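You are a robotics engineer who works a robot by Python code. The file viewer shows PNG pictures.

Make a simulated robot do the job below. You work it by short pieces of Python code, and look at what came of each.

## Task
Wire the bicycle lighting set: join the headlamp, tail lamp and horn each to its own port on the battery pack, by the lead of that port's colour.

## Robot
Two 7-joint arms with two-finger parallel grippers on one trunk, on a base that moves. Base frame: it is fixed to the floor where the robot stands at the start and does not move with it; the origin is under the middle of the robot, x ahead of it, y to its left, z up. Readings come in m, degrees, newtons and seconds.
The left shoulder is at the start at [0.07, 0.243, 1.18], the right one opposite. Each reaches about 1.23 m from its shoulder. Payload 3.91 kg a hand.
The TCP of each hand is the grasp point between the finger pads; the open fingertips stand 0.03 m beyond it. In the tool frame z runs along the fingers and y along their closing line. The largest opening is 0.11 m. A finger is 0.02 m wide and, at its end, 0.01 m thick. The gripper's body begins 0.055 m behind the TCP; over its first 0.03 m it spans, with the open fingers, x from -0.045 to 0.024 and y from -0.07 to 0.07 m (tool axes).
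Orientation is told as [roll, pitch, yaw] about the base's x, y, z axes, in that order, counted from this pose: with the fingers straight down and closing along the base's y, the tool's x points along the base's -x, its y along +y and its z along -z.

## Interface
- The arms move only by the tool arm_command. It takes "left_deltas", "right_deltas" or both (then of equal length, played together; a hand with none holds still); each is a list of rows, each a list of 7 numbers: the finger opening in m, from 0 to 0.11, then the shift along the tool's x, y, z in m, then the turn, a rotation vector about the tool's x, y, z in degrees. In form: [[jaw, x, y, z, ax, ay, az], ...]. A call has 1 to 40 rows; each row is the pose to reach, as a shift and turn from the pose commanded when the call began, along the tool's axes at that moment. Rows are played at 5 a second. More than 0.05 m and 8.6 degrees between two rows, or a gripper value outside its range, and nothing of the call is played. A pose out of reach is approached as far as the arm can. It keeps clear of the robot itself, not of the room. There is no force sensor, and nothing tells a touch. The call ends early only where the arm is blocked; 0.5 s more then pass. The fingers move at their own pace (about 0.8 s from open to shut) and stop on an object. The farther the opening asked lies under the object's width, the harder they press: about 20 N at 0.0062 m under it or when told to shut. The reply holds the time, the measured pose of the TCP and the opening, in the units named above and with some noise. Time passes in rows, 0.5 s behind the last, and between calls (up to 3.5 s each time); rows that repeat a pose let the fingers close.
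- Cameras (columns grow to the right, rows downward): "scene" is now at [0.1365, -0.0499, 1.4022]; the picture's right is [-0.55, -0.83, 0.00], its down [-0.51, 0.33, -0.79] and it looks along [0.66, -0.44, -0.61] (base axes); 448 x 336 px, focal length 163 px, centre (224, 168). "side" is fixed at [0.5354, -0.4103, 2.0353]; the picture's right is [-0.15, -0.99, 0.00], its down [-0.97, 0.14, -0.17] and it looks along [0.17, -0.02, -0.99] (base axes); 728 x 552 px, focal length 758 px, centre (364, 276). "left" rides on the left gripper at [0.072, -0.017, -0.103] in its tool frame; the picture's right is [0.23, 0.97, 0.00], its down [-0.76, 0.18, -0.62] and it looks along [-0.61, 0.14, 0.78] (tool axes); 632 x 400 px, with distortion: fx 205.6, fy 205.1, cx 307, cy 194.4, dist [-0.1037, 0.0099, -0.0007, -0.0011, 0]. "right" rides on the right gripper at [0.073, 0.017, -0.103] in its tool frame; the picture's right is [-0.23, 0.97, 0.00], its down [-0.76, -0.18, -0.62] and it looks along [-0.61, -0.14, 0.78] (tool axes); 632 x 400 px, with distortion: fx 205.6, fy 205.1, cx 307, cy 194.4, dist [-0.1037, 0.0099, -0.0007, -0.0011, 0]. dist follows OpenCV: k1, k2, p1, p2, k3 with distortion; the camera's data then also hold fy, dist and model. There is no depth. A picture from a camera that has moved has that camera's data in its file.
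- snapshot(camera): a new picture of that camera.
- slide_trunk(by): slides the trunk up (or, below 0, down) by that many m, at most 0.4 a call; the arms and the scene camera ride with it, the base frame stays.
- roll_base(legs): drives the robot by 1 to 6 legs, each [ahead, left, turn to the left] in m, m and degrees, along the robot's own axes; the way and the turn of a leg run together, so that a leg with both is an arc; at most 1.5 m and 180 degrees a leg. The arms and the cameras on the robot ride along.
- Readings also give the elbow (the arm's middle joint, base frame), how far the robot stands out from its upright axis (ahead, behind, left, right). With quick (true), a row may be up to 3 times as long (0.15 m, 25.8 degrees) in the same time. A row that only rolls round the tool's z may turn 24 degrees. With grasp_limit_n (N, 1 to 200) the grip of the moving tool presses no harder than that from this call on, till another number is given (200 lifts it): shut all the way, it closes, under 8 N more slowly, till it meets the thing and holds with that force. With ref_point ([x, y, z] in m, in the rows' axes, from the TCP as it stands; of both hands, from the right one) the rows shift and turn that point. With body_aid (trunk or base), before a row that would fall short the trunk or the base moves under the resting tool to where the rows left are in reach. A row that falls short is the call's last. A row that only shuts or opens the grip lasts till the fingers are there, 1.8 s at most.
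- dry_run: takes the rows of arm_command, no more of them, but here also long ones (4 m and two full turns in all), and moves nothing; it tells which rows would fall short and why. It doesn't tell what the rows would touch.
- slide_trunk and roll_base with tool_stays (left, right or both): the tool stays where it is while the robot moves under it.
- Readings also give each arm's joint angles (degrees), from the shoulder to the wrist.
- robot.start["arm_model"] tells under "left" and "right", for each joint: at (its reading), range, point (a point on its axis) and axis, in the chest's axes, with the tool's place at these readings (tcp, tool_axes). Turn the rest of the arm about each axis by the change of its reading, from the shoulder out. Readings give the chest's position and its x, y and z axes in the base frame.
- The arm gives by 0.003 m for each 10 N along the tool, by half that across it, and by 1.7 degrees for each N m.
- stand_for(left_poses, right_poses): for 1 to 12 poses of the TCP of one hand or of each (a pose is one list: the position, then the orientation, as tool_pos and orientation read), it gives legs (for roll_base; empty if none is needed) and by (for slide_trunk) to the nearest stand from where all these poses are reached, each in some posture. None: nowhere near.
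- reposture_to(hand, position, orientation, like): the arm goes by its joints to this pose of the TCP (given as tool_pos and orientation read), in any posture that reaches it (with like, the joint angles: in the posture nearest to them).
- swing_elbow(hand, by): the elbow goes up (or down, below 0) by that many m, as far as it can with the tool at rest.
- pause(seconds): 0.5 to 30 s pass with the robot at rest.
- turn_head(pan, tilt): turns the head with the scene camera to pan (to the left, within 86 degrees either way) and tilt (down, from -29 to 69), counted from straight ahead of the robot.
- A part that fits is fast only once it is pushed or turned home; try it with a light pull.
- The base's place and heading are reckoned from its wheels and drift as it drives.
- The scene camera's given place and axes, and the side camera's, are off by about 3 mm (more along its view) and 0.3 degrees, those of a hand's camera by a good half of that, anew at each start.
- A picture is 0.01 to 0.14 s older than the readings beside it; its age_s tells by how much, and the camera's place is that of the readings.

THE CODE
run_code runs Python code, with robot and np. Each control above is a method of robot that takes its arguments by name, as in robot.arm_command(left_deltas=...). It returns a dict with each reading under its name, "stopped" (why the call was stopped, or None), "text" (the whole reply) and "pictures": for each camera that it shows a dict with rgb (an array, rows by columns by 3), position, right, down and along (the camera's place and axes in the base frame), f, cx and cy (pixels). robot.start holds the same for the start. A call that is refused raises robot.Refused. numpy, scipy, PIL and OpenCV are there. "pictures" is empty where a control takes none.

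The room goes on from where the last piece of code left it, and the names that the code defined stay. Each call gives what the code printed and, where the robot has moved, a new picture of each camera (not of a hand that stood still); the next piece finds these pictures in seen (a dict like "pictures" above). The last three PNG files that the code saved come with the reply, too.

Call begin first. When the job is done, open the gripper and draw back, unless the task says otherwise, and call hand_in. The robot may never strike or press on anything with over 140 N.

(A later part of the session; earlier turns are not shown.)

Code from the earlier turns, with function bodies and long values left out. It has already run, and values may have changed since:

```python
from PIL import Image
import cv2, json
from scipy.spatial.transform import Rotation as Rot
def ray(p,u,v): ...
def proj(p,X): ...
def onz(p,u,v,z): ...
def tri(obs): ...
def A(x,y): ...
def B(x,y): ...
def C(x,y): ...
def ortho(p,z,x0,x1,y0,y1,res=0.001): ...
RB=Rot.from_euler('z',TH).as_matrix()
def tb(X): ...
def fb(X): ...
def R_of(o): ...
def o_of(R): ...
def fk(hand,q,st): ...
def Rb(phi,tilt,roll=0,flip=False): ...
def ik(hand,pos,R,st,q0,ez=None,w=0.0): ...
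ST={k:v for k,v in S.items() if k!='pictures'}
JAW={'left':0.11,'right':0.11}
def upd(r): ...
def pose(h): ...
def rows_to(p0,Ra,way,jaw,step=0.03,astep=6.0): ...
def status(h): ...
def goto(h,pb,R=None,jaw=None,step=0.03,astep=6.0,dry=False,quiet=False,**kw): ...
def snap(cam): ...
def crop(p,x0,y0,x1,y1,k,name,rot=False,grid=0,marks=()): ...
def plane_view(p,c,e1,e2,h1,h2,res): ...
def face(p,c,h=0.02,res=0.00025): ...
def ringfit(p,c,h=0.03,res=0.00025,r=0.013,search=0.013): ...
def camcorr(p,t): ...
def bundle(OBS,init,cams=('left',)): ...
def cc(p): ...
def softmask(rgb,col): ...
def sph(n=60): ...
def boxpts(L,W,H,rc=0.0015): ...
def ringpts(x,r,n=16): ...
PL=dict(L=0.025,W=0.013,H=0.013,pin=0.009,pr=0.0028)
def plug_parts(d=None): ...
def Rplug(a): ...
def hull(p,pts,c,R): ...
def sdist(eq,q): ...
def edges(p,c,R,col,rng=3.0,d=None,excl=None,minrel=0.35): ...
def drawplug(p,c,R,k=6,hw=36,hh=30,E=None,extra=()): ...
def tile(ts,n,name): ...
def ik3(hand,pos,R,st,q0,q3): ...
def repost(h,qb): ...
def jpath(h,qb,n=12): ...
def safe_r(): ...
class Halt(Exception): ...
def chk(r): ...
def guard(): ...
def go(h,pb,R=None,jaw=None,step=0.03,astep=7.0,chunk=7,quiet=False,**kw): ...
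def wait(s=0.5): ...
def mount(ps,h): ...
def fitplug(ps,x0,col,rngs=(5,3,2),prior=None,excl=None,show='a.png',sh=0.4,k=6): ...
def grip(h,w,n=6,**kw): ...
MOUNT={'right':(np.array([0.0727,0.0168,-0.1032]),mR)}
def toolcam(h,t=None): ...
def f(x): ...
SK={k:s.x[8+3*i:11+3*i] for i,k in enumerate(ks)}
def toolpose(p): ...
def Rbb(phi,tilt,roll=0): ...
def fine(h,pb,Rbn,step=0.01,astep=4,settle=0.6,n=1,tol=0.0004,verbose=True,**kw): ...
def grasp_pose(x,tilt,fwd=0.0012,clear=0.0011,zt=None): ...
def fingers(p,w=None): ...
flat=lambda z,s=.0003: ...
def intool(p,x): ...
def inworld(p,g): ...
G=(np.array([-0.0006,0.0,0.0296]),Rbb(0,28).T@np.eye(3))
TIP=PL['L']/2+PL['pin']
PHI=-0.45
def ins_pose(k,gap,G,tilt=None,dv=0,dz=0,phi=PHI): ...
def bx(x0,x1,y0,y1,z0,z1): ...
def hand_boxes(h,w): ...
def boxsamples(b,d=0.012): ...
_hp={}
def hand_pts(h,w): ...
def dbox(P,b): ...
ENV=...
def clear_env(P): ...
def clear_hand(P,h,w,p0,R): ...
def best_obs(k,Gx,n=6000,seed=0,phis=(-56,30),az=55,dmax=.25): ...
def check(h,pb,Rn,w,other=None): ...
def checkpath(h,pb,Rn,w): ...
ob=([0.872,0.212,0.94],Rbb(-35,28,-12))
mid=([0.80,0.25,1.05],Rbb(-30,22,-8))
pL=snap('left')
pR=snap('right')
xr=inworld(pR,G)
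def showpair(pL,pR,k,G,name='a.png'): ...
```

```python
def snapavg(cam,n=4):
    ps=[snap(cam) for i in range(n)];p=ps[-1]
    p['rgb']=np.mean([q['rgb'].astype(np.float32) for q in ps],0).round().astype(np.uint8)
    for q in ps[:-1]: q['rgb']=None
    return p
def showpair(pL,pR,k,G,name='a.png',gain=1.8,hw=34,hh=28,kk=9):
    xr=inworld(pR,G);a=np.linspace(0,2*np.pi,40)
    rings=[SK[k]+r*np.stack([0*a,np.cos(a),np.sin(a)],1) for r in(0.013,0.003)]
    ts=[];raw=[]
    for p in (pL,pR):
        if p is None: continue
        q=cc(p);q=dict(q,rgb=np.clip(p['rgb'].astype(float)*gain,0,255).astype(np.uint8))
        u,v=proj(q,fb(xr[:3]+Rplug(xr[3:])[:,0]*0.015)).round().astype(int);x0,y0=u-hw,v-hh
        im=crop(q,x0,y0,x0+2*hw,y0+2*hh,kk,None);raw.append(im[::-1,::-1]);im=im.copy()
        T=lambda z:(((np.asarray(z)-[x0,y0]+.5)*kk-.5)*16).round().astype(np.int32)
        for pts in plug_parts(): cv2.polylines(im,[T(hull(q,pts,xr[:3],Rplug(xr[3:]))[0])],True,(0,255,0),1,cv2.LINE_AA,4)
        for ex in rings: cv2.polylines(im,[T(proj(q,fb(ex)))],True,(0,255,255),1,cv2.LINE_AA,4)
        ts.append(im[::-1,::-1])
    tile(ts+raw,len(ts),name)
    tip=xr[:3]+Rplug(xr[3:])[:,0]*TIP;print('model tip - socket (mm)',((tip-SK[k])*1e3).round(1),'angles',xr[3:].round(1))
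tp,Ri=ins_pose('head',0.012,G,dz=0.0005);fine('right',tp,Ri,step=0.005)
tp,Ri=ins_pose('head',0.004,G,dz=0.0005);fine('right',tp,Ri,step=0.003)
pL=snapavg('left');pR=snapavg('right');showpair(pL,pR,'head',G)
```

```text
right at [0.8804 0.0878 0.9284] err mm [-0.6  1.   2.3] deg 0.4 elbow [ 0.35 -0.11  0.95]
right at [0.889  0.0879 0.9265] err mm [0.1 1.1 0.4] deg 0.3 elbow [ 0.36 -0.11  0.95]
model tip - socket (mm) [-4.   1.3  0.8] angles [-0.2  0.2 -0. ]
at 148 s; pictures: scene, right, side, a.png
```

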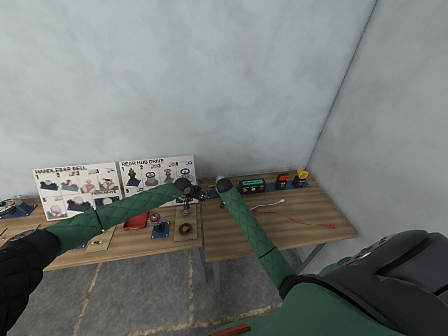

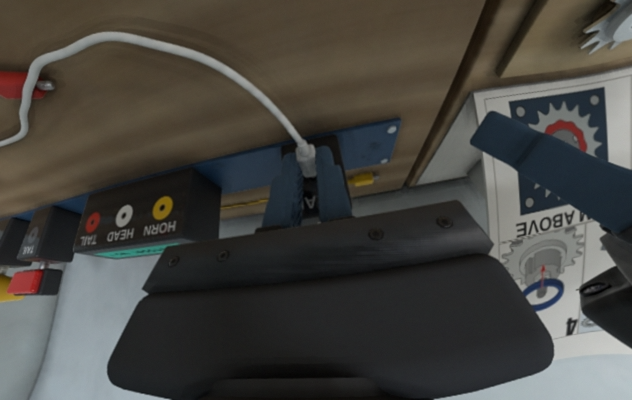

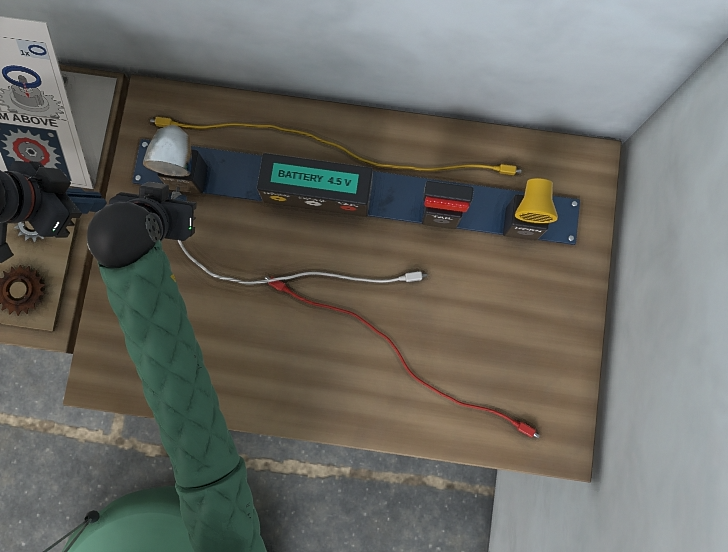

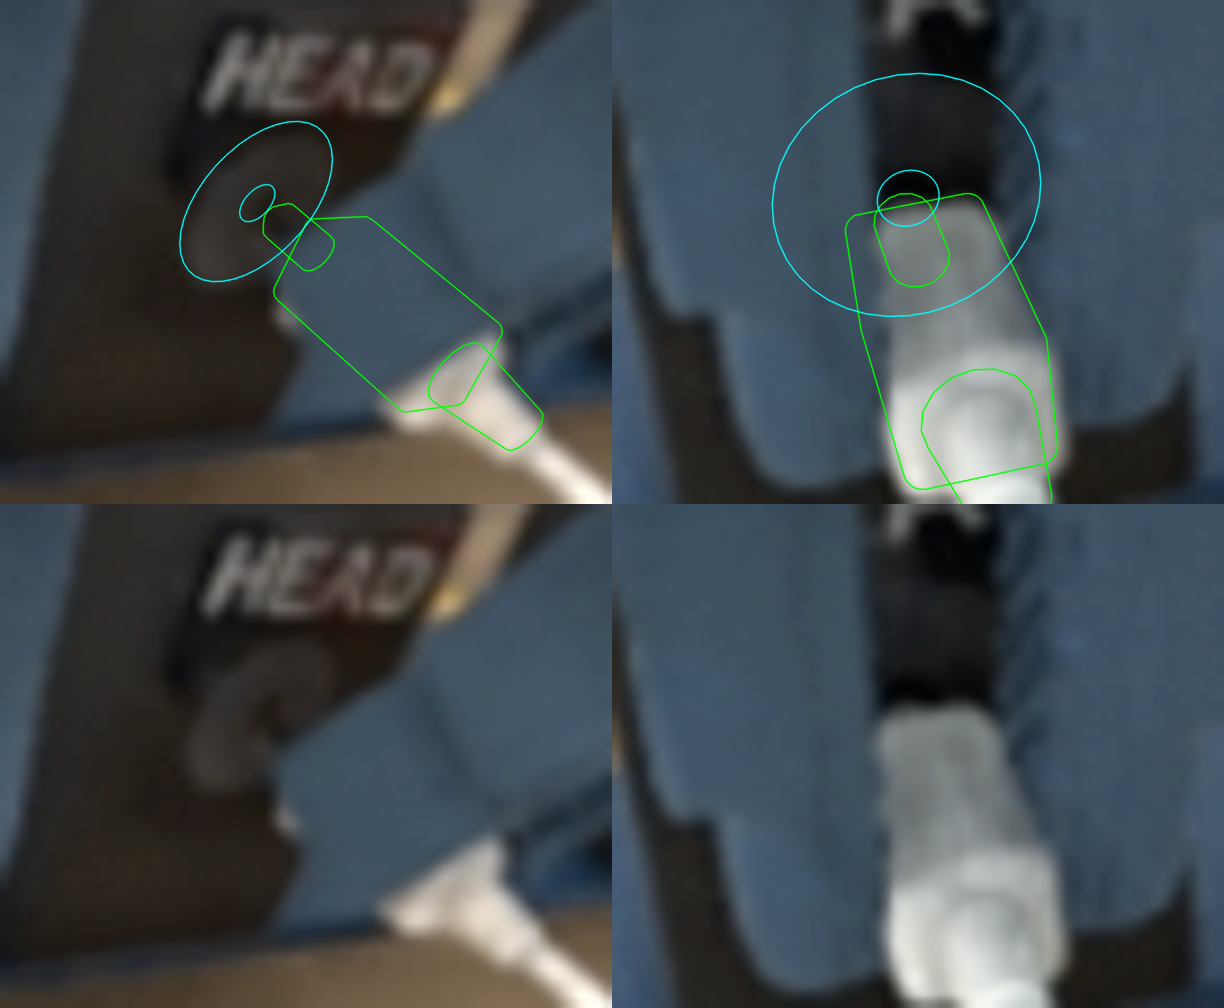

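```python
def nudge(h,d,step=0.0015,settle=0.6,**kw):
    "shift the commanded pose by d (bench axes)"
    p=snap(h);p0,R=toolpose(p);d=np.array(d,float)
    rows=rows_to(p0,R,[(p0+d,R)],JAW[h],step,5)
    r=upd(robot.arm_command(**{h+'_deltas':rows},**kw));wait(settle)
    p1,R1=toolpose(snap(h));print('asked mm',(d*1e3).round(1),'moved',((p1-p0)*1e3).round(1),'turn',Rot.from_matrix(R1@R.T).as_rotvec(degrees=True).round(2),'jaw',ST[h+'_gripper_width'])
    return p1-p0
nudge('right',[0.003,-0.0007,0])
nudge('right',[0.005,0,0])
pL=snapavg('left');pR=snapavg('right');showpair(pL,pR,'head',G)
```

```text
asked mm [ 3.  -0.7  0. ] moved [ 2.5 -1.5 -0.9] turn [ 0.13 -0.02 -0.14] jaw 0.012
asked mm [5. 0. 0.] moved [ 4.5 -0.1  1.1] turn [-0.23 -0.16 -0.09] jaw 0.012
model tip - socket (mm) [ 3.1 -0.5  1.1] angles [-0.4  0.  -0.1]
at 151 s; pictures: scene, right, side, a.png
```

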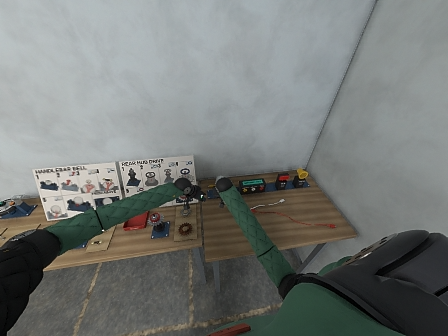

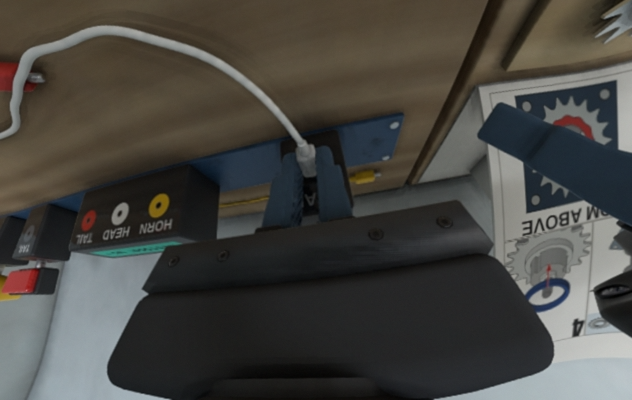

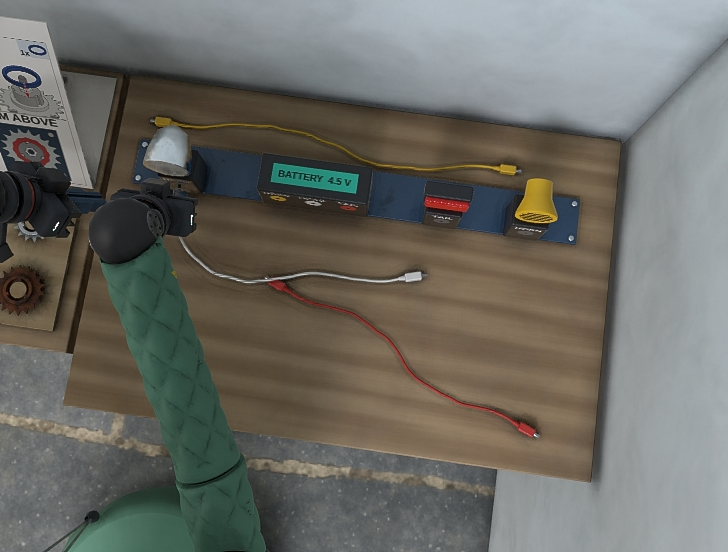

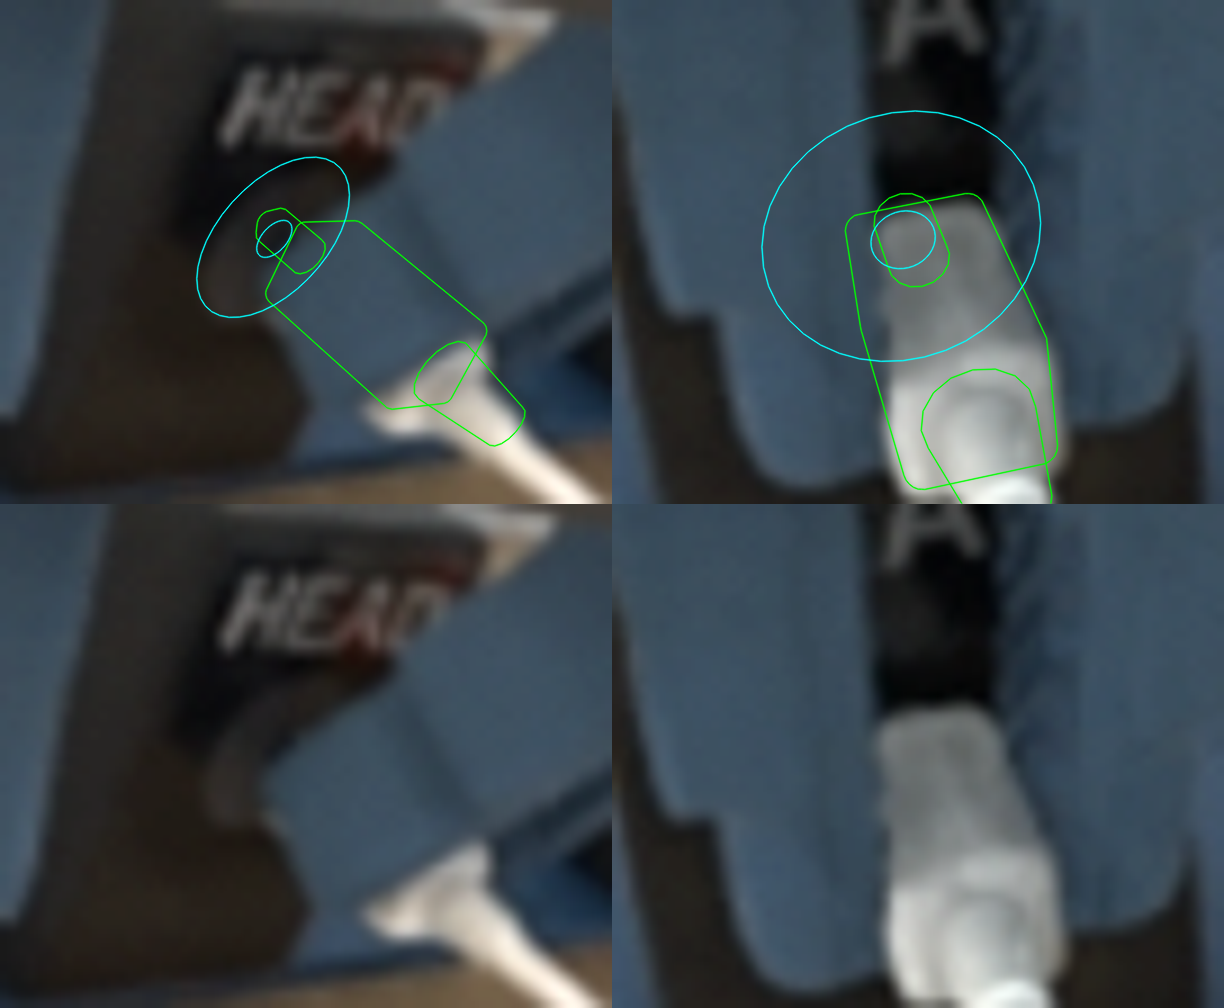

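```python
def gapnow(k,G):
    p=snap('right');xr=inworld(p,G);tip=xr[:3]+Rplug(xr[3:])[:,0]*TIP;print('   tip-socket',((tip-SK[k])*1e3).round(1));return tip-SK[k]
for d in (0.003,0.003,0.002):
    nudge('right',[d,0,0]);gapnow('head',G)
pL=snapavg('left');pR=snapavg('right');showpair(pL,pR,'head',G)
```

```text
asked mm [3. 0. 0.] moved [ 1.7  0.9 -1. ] turn [ 0.05  0.29 -0.02] jaw 0.012
   tip-socket [ 4.7  0.4 -0. ]
asked mm [3. 0. 0.] moved [ 4.1 -0.6  0.7] turn [ 0.03 -0.03  0.03] jaw 0.012
   tip-socket [ 8.8 -0.1  0.7]
asked mm [2. 0. 0.] moved [ 0.6 -0.7 -0.2] turn [-0.19  0.16  0.04] jaw 0.012
   tip-socket [ 9.3 -0.9  0.5]
model tip - socket (mm) [ 9.3 -0.9  0.5] angles [-0.3  0.4 -0.2]
at 155 s; pictures: scene, right, side, a.png
```

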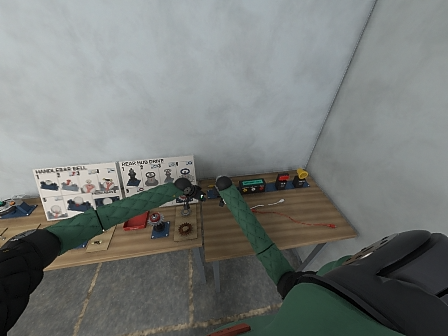

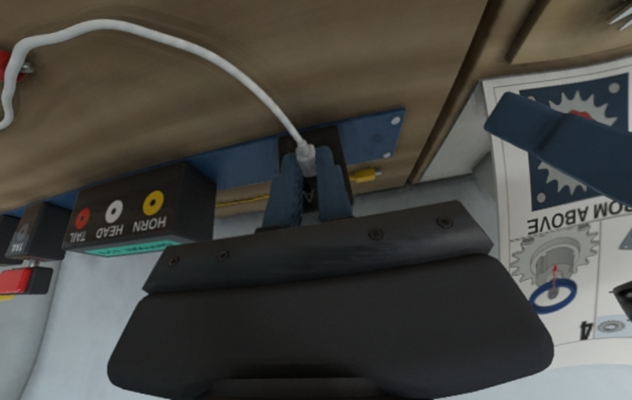

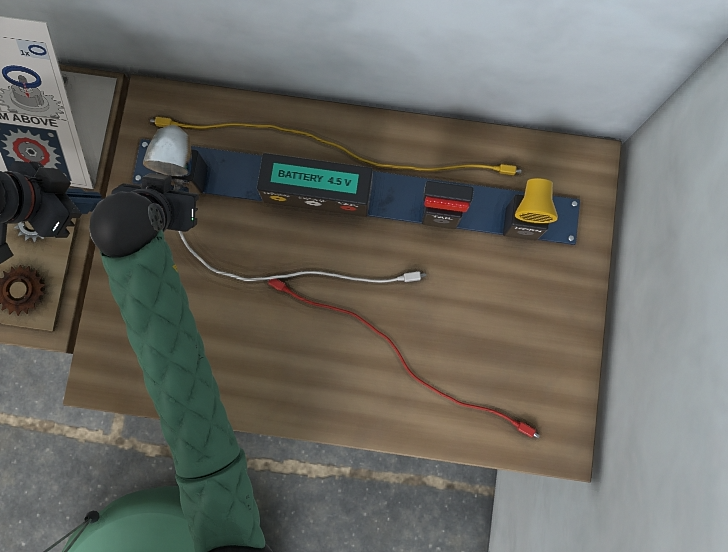

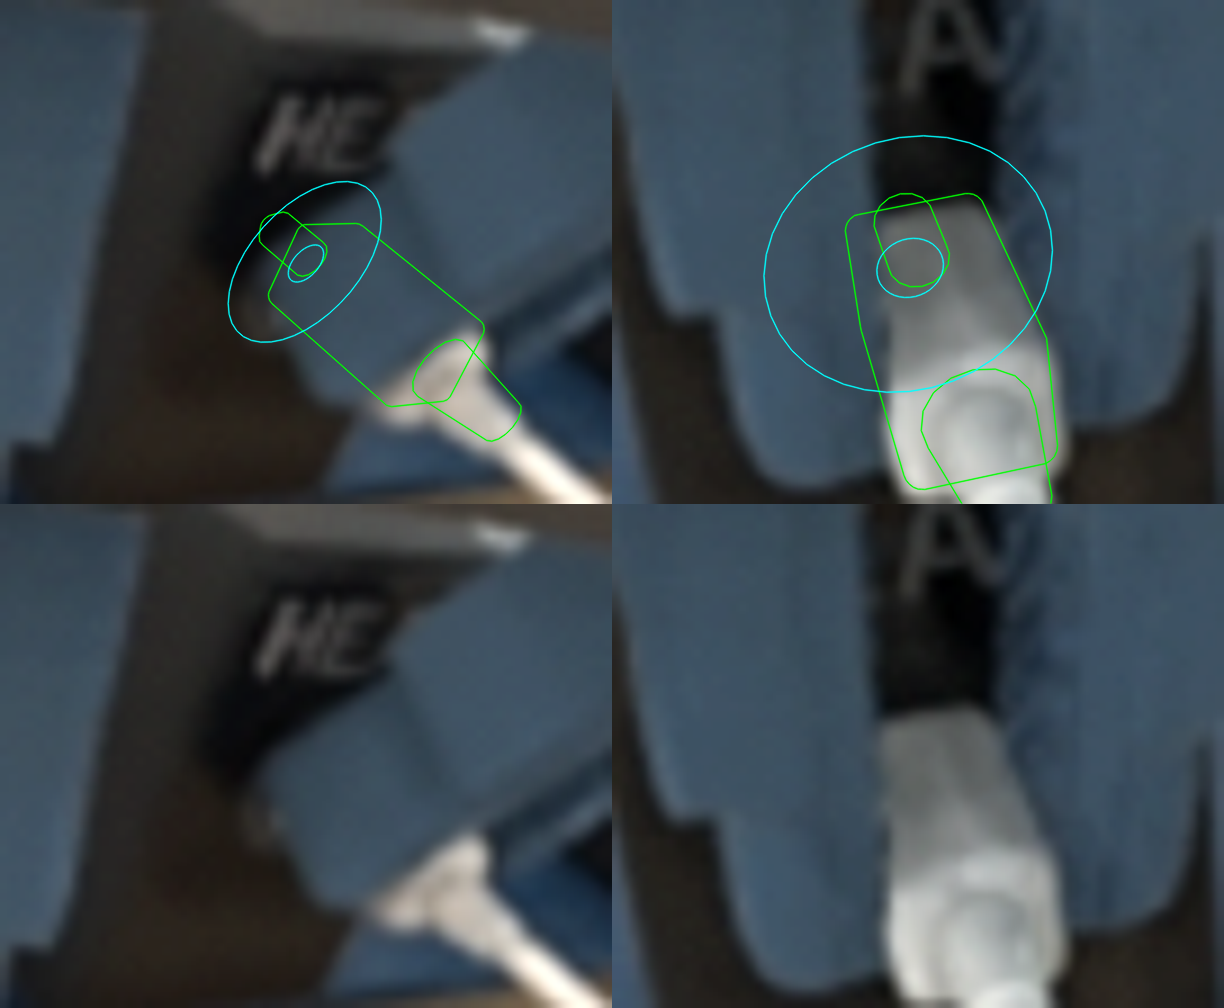

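```python
def lm(p,keys):
    return np.array([ringfit(cc(p),SK[k],search=0.004)[1] for k in keys])
def du_from(p,uv0,uv1,keys):
    "true forward motion of the hand (mm) from the shift of ring landmarks"
    q=cc(p);J=np.concatenate([(proj(q,fb(SK[k]-[0.001,0,0]))-proj(q,fb(SK[k]))) for k in keys])
    return float(J@(uv1-uv0).ravel()/(J@J))
keys=['yp','wp','rp'];uv0=lm(pR,keys)
for d in (0.0015,-0.004,-0.0015):
    nudge('right',[d,0,0]);p=snap('right');print('   true shift mm %.2f'%du_from(p,uv0,lm(p,keys),keys))
```

```text
asked mm [1.5 0.  0. ] moved [-0. -0.  0.] turn [-0.03  0.1  -0.  ] jaw 0.012
   true shift mm 0.04
asked mm [-4.  0.  0.] moved [-0.7  0.5  0.4] turn [ 0.2  -0.66  0.15] jaw 0.012
   true shift mm 0.18
asked mm [-1.5  0.   0. ] moved [ 0.5  0.2 -0.3] turn [ 0.12 -0.45  0.05] jaw 0.012
   true shift mm 0.45
at 159 s; pictures: scene, side
```

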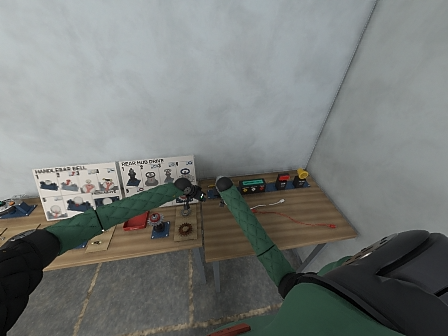

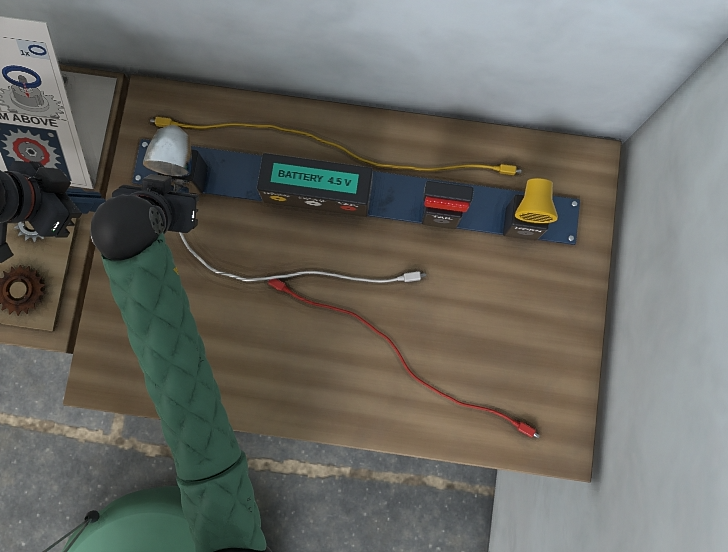

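```python
for d in (-0.0015,0.005,-0.002):
    nudge('right',[d,0,0]);p=snap('right');print('   true shift mm %.2f'%du_from(p,uv0,lm(p,keys),keys));gapnow('head',G)
pL=snapavg('left');pR=snapavg('right');showpair(pL,pR,'head',G)
```

```text
asked mm [-1.5  0.   0. ] moved [-0.  -0.5  0.1] turn [-0.06 -0.14 -0.12] jaw 0.012
   true shift mm -0.07
   tip-socket [ 9.6 -0.6  1.5]
asked mm [5. 0. 0.] moved [1.6 0.5 0.1] turn [-0.11  0.83 -0.14] jaw 0.012
   true shift mm -0.35
   tip-socket [10.8 -0.3  1. ]
asked mm [-2.  0.  0.] moved [-1.  -0.9  0.5] turn [ 0.17 -0.45  0.2 ] jaw 0.012
   true shift mm -0.10
   tip-socket [10.  -1.   1.9]
model tip - socket (mm) [10.  -1.   1.9] angles [-0.2 -0.3  0.1]
at 162 s; pictures: scene, side, a.png
```

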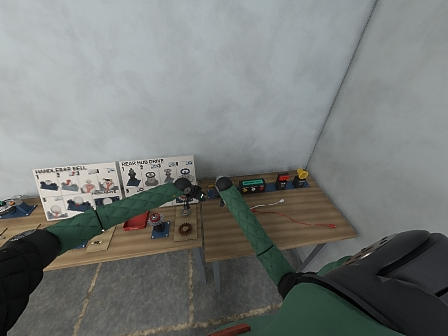

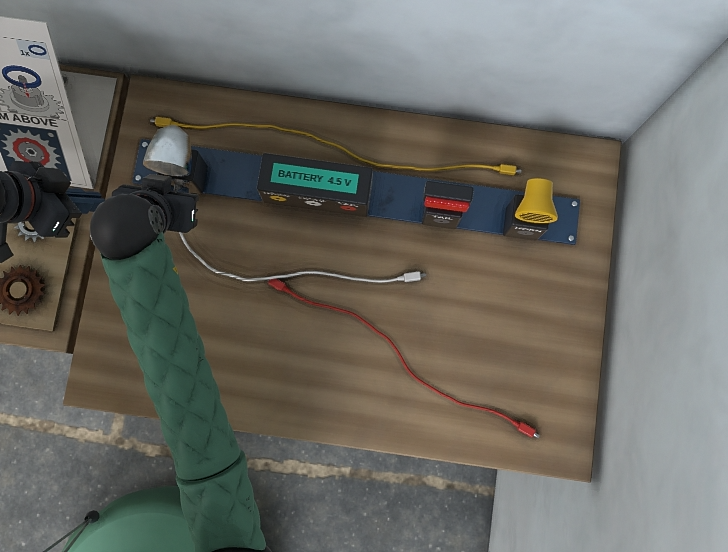

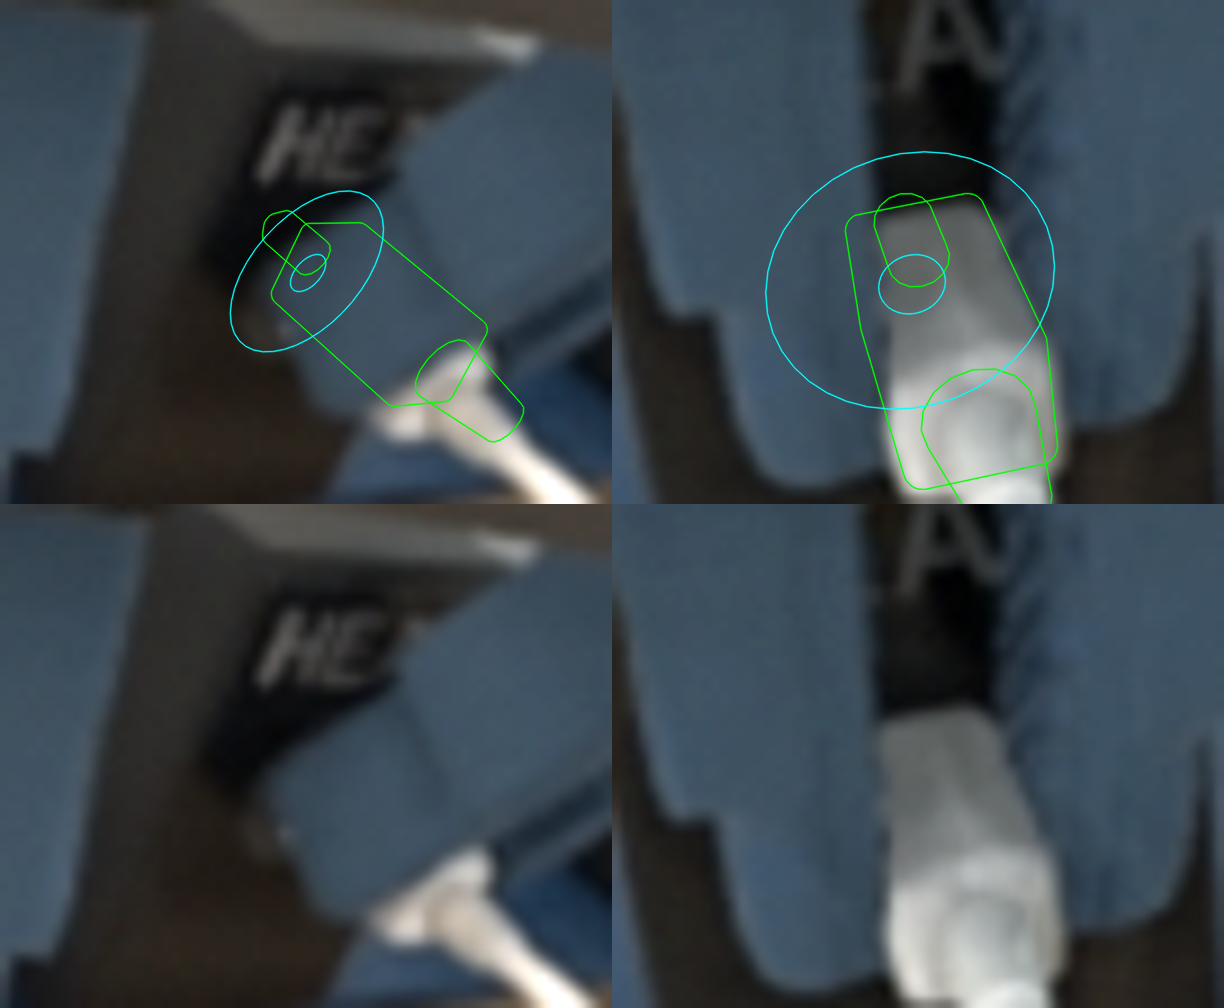

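```python
grip('right',0.03,5)
def withdraw(d=0.05):
    p0,R=toolpose(snap('right'));v=-R[:,2]*0.6+np.array([0,0,0.4]);v=v/np.linalg.norm(v)
    rows=rows_to(p0,R,[(p0+v*d,R)],JAW['right'],0.008,5);chk(upd(robot.arm_command(right_deltas=rows)));wait(0.5)
withdraw(0.05)
pL=snapavg('left');pR=snapavg('right')
def seated(k): return np.r_[SK[k]-Rplug([PHI,0,0])[:,0]*PL['L']/2,PHI,0,0]
def showseat(ps,k,name='a.png',gain=1.6):
    x=seated(k);ts=[];raw=[]
    for p in ps:
        q=dict(cc(p));q['rgb']=np.clip(p['rgb'].astype(float)*gain,0,255).astype(np.uint8)
        ts.append(drawplug(q,x[:3],Rplug(x[3:]),k=9,hw=34,hh=28))
        u,v=proj(q,fb(x[:3])).round().astype(int);x0=int(np.clip(u-34,0,564));y0=int(np.clip(v-28,0,344));raw.append(crop(q,x0,y0,x0+68,y0+56,9,None,rot=True))
    tile(ts+raw,len(ps),name)
showseat([pL,pR],'head')
```

```text
right jaw 0.0301
at 166 s; pictures: scene, right, side, a.png
```

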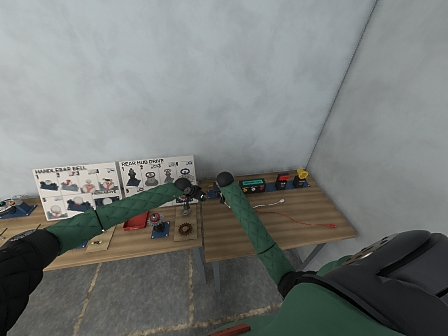

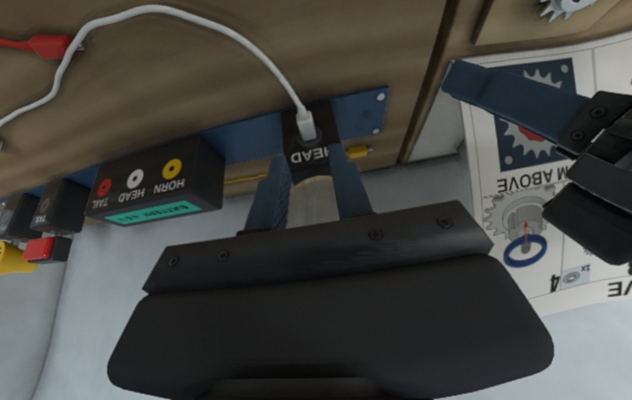

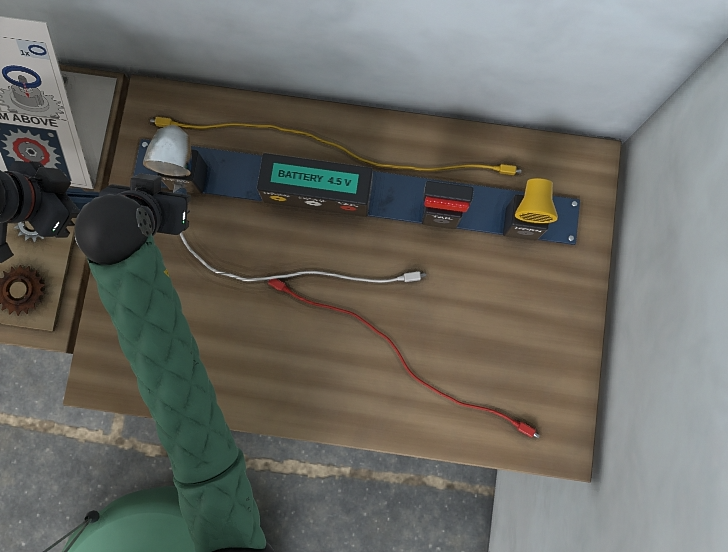

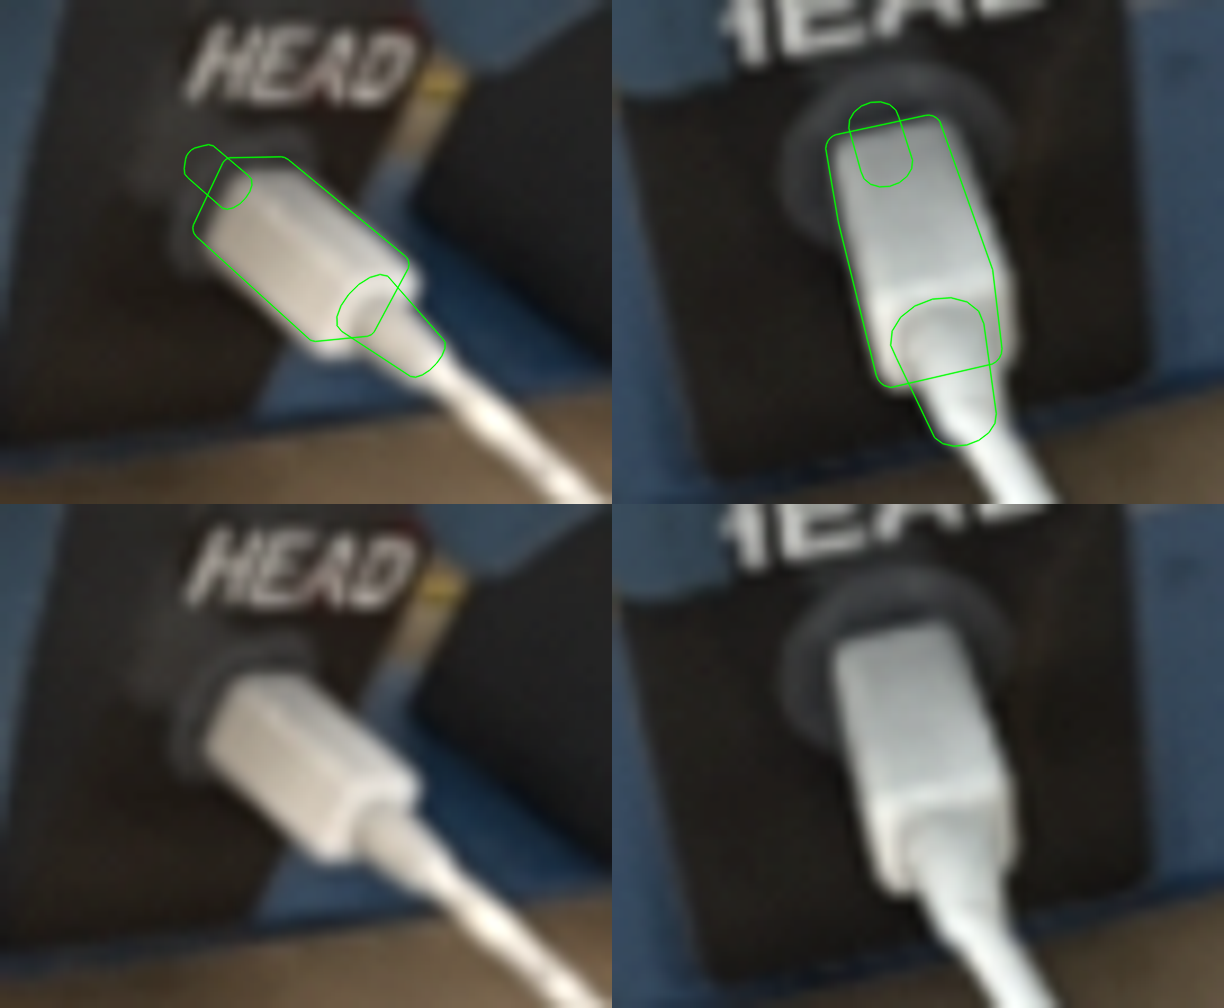

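```python
go('left',[0.80,0.27,1.06],Rb(-30,22,-8))
go('right',[0.82,0.03,1.0],Rb(10,20))
go('right',[0.79,-0.15,0.96],Rb(60,5),jaw=0.035)
wait(0.5);p=snapavg('right')
def topview(p,u0,u1,v0,v1,z=0.853,res=0.0004,name='a.png',grid=0.02,marks=()):
    c=[(u0+u1)/2,(v0+v1)/2,z];q=cc(p) if 'cam' in p else p
    a=plane_view(q,c,[0,-1,0],[-1,0,0],(v1-v0)/2,(u1-u0)/2,res).copy()
    for u in np.arange(np.ceil(u0/grid)*grid,u1,grid):
        r=int(round((u1-u)/res));cv2.line(a,(0,r),(10,r),(0,255,255),1);cv2.putText(a,'%.2f'%u,(12,r+4),0,.4,(255,255,0))
        for v in np.arange(np.ceil(v0/grid)*grid,v1,grid): cv2.circle(a,(int(round((v1-v)/res)),r),1,(0,255,255),-1)
    for v in np.arange(np.ceil(v0/grid)*grid,v1,grid):
        cx=int(round((v1-v)/res));cv2.line(a,(cx,0),(cx,10),(0,255,255),1);cv2.putText(a,'%.2f'%v,(cx-18,22),0,.4,(255,255,0))
    for m in marks: cv2.drawMarker(a,(int(round((v1-m[1])/res)),int(round((u1-m[0])/res))),(255,0,255),cv2.MARKER_CROSS,11,1)
    if name:Image.fromarray(a).save(name)
    return a
topview(p,0.66,0.90,-0.36,0.0);
```

```text
left bench [0.7993 0.2691 1.0606] rpy_b [ -7.9 -22.2 -30.2] jaw 0.0046 q [69.3, 26.5, -90.8, 105.9, -117.3, 62.6, -145.6] elbow [0.5  0.76 1.29]
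right bench [0.8202 0.0324 1.0006] rpy_b [ -0.2 -19.9  10.1] jaw 0.0301 q [3.3, 16.9, -0.9, 119.8, 13.9, -101.7, 14.4] elbow [ 0.34 -0.17  0.96]
right bench [ 0.7946 -0.1501  0.9589] rpy_b [ 0.3 -5.3 60.1] jaw 0.0349 q [-5.3, 40.2, 4.0, 112.7, 44.8, -99.7, -31.6] elbow [ 0.33 -0.37  1.06]
at 171 s; pictures: scene, right, left, side, a.png
```

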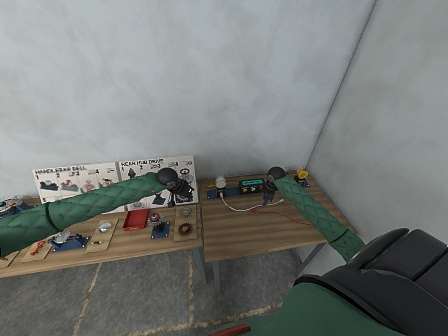

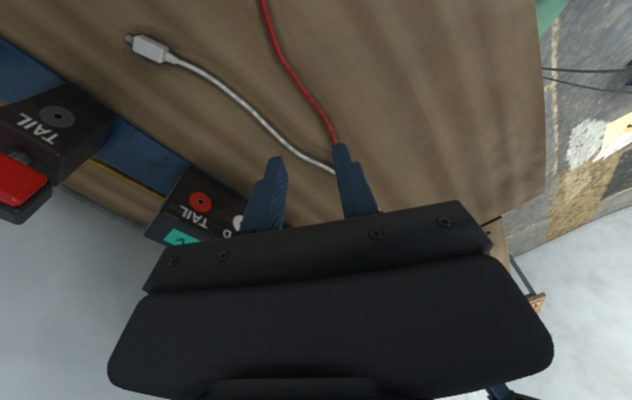

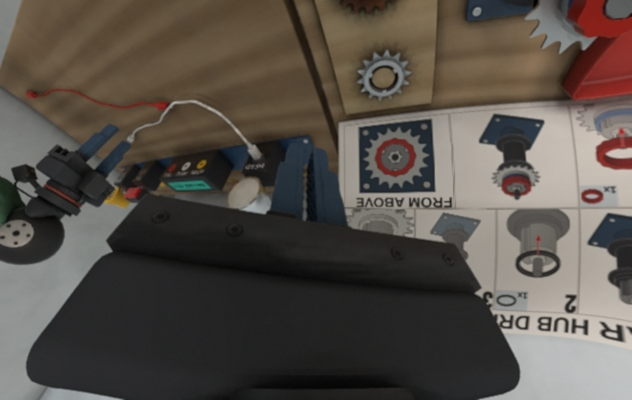

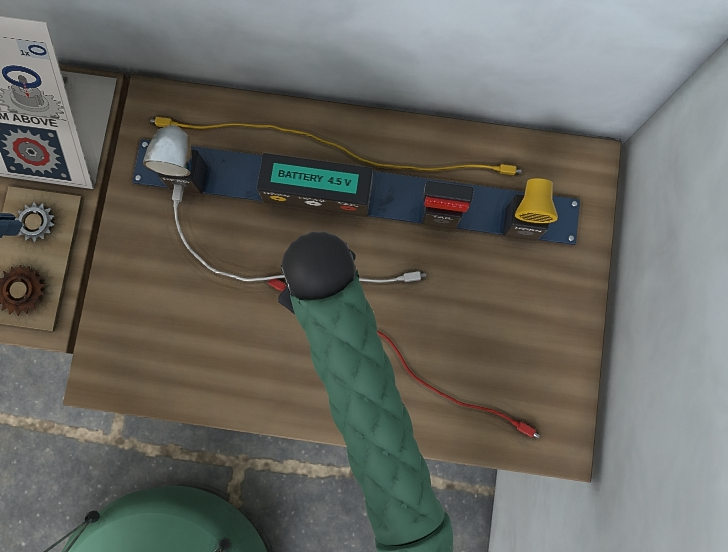

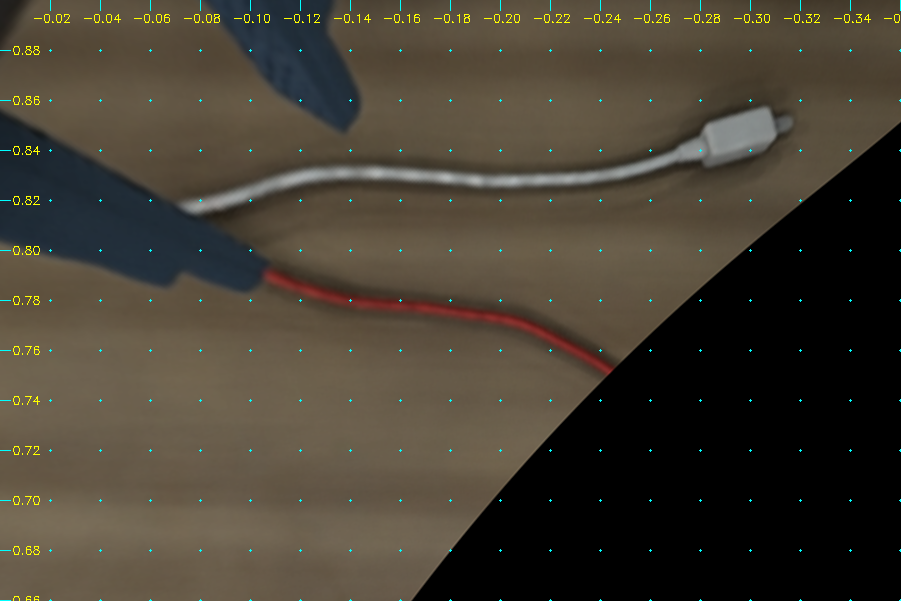

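```python
JAW['right']=0.025
Rg=Rbb(72,0)
go('right',[0.7835,-0.127,0.905],RB@Rg,step=0.02)
p=fine('right',[0.7835,-0.127,0.8812],Rg,step=0.006)
a1=crop(snapavg('right'),250,110,370,220,5,None,rot=True)
grip('right',0.0,7)
a2=crop(snapavg('right'),250,110,370,220,5,None,rot=True)
tile([a1,a2],2,'a.png')
if ST['right_gripper_width']>0.001:
    go('right',[0.765,-0.147,0.887],RB@Rg,step=0.008)
    go('right',[0.672,-0.145,0.887],Rb(66,0),step=0.012)
```

```text
right bench [ 0.7814 -0.1307  0.9064] rpy_b [-0.2  0.5 71.9] jaw 0.0249 q [-4.5, 41.3, -4.5, 110.2, 40.3, -97.8, -39.4] elbow [ 0.34 -0.38  1.06]
right at [ 0.7836 -0.1269  0.8808] err mm [ 0.1  0.1 -0.4] deg 0.2 elbow [ 0.34 -0.37  1.06]
right jaw 0.0031
right bench [ 0.766  -0.1468  0.8854] rpy_b [ 0.  -0.1 71.9] jaw 0.0031 q [-7.8, 41.5, -2.8, 109.8, 40.4, -95.0, -40.8] elbow [ 0.32 -0.38  1.06]
right bench [ 0.6709 -0.1457  0.887 ] rpy_b [-0.1 -0.2 66.2] jaw 0.0031 q [-19.6, 40.1, 2.1, 119.7, 38.2, -94.2, -33.0] elbow [ 0.23 -0.4   1.07]
at 179 s; pictures: scene, right, side, a.png
```

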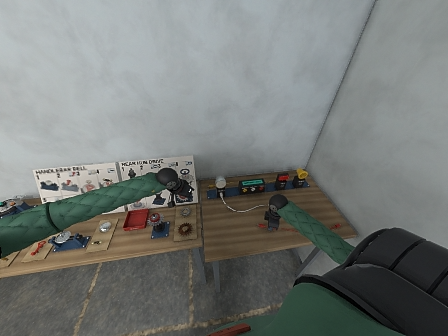

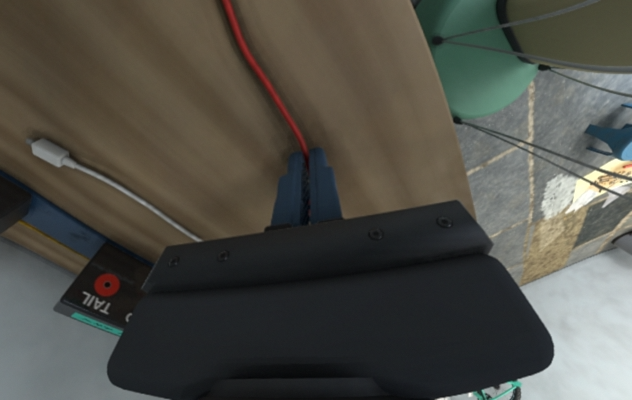

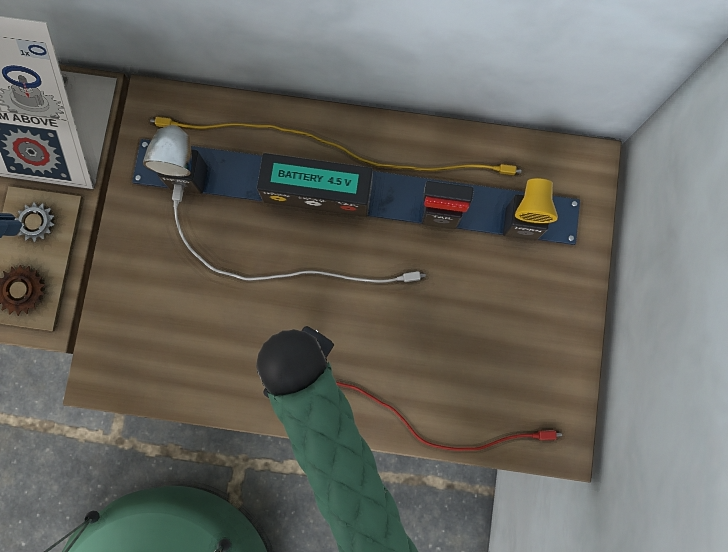

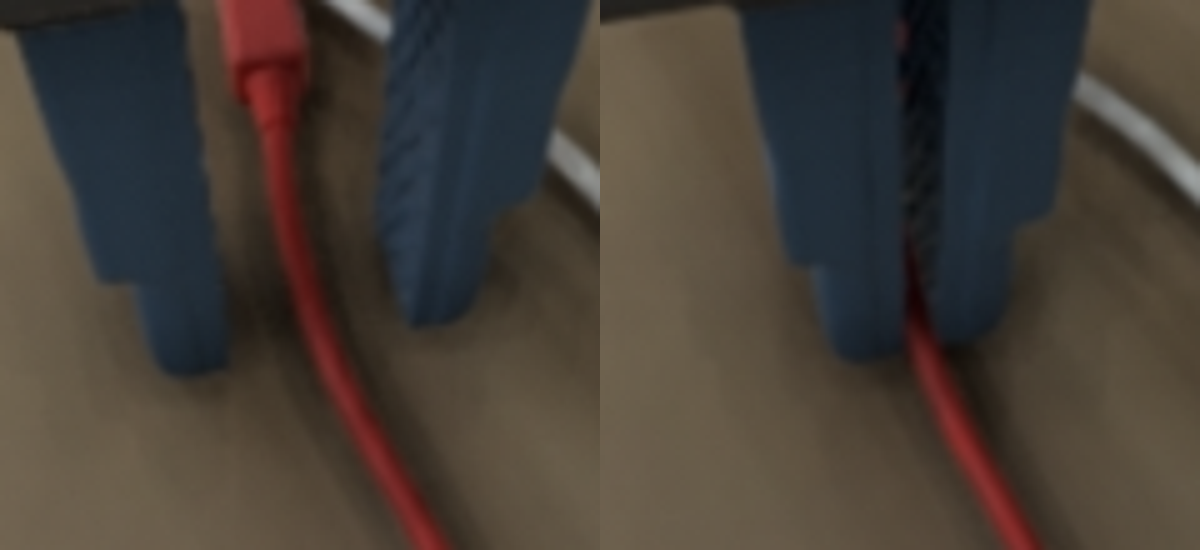

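```python
go('right',[0.678,-0.143,0.882],Rb(66,0),step=0.005)
grip('right',0.034,5)
go('right',[0.69,-0.14,0.96],Rb(60,5),step=0.02)
go('right',[0.80,-0.24,0.95],Rb(-20,20))
wait(0.5);pw1=snapavg('right',2)
go('right',[0.84,-0.27,0.94],Rb(-72,22))
wait(0.5);pw2=snapavg('right',2)
WR=fitplug([cc(pw1),cc(pw2)],[0.8445,-0.2945,0.8566,-72,0,0],'white',rngs=(6,4,2),prior=flat(0.8566,0.0005))
```

```text
right bench [ 0.6776 -0.1435  0.8826] rpy_b [ 0.1 -0.2 65.8] jaw 0.0031 q [-18.5, 39.9, 1.3, 118.6, 38.0, -94.2, -32.7] elbow [ 0.24 -0.4   1.07]
right jaw 0.0345
right bench [ 0.6892 -0.1422  0.9617] rpy_b [-0.4 -5.1 60.1] jaw 0.0345 q [-18.1, 39.4, 8.1, 124.6, 43.2, -98.6, -27.5] elbow [ 0.24 -0.4   1.06]
right bench [ 0.7983 -0.2392  0.9496] rpy_b [ -0.4 -19.9 -20. ] jaw 0.0345 q [-7.7, 20.0, 22.8, 114.8, 15.0, -94.8, 22.3] elbow [ 0.26 -0.24  0.97]
right bench [ 0.8402 -0.2711  0.9406] rpy_b [  0.3 -21.6 -71.8] jaw 0.0345 q [5.1, 11.0, 27.1, 105.2, -11.4, -102.9, 56.7] elbow [ 0.35 -0.13  0.95]
plug [  0.842   -0.2917   0.8564 -74.3562  -0.1627   0.2962] grow 0.13 shifts [ 0.3 -0.1 -0.1  0.3] rms 0.19 [37, 50]
at 189 s; pictures: scene, right, side, a.png
```

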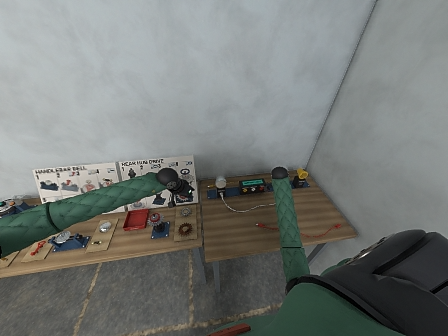

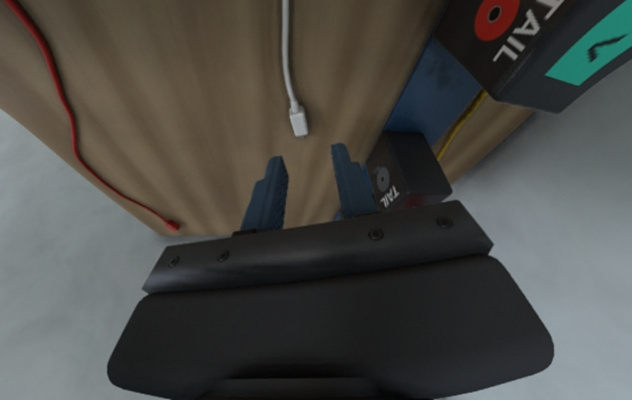

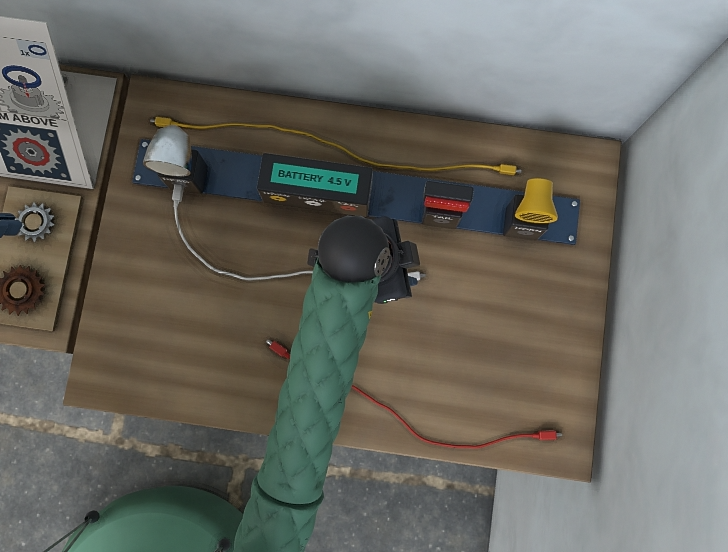

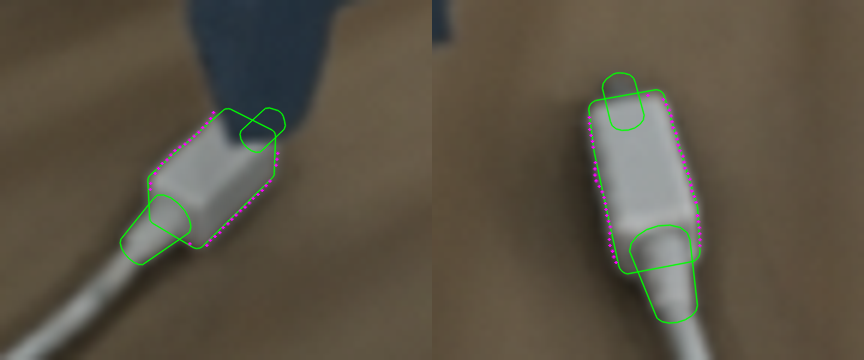

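```python
ZP=0.8565
def move_rel(h,d,Rn=None,step=0.005,settle=0.5,astep=4):
    p0,R=toolpose(snap(h));rows=rows_to(p0,R,[(p0+np.array(d),R if Rn is None else Rn)],JAW[h],step,astep)
    chk(upd(robot.arm_command(**{h+'_deltas':rows})));wait(settle)
    if tb(ST['right_elbow'])[1]<-0.49: raise Halt('elbow near wall')
def shifted(p,d):
    q=dict(p);q['position']=np.array(p['position'])+fb(d);return q
def approach(x0,col,tilt=28,jaw=0.034,fwd=0.0008,clear=0.001):
    JAW['right']=jaw;x=np.array(x0,float)
    tp,Rg=grasp_pose(x,tilt,fwd,clear,zt=ZP-0.00625)
    print('clearance',check('right',tp,Rg,jaw), 'fingers aside:',clear_env(np.vstack([boxsamples(b) for b in hand_boxes('right',jaw)[4:]])@Rg.T+tp))
    go('right',tp+[0,0,0.035],RB@Rg,step=0.015,quiet=True);wait(0.4)
    est=[];ts=[]
    for hgt in (0.02,0.011,0.005,0.0,None):
        p=snapavg('right',2);est.append(toolpose(p)[0]);pe=np.mean(est[-3:],0);p=shifted(p,pe-est[-1])
        x=fitplug([cc(p)],x,col,rngs=(4,2),prior=flat(ZP),show=None)
        if hgt is None:break
        tp,Rg=grasp_pose(x,tilt,fwd,clear,zt=ZP-0.00625)
        d=tp+[0,0,hgt]-pe;move_rel('right',d,Rg if hgt>0.01 else None);est=[e+d for e in est]
    print('readings spread mm',((np.array(est)-pe)*1e3).round(1).tolist())
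    g=intool(p,x);print('plug in tool',g[0])
    return p,x,g
pD,x,g=approach(WR,'white')
Image.fromarray(drawplug(cc(pD),x[:3],Rplug(x[3:]),k=8,hw=55,hh=45,extra=fingers(pD))).save('a.png')
```

```text
clearance (np.float64(0.001), 'table', np.float64(0.359)) fingers aside: (np.float64(0.041905848715402795), 'tail')
Traceback (most recent call last):
  File "code51", line 24, in <module>
    pD,x,g=approach(WR,'white')
           ~~~~~~~~^^^^^^^^^^^^
  File "code51", line 13, in approach
    go('right',tp+[0,0,0.035],RB@Rg,step=0.015,quiet=True);wait(0.4)
                                                           ~~~~^^^^^
  File "code28", line 30, in wait
    def wait(s=0.5): return upd(robot.pause(seconds=s))
                                ~~~~~~~~~~~^^^^^^^^^^^
Refused: 0.4 is not a number from 0.5 to 30
at 190 s; pictures: scene, right, side
```

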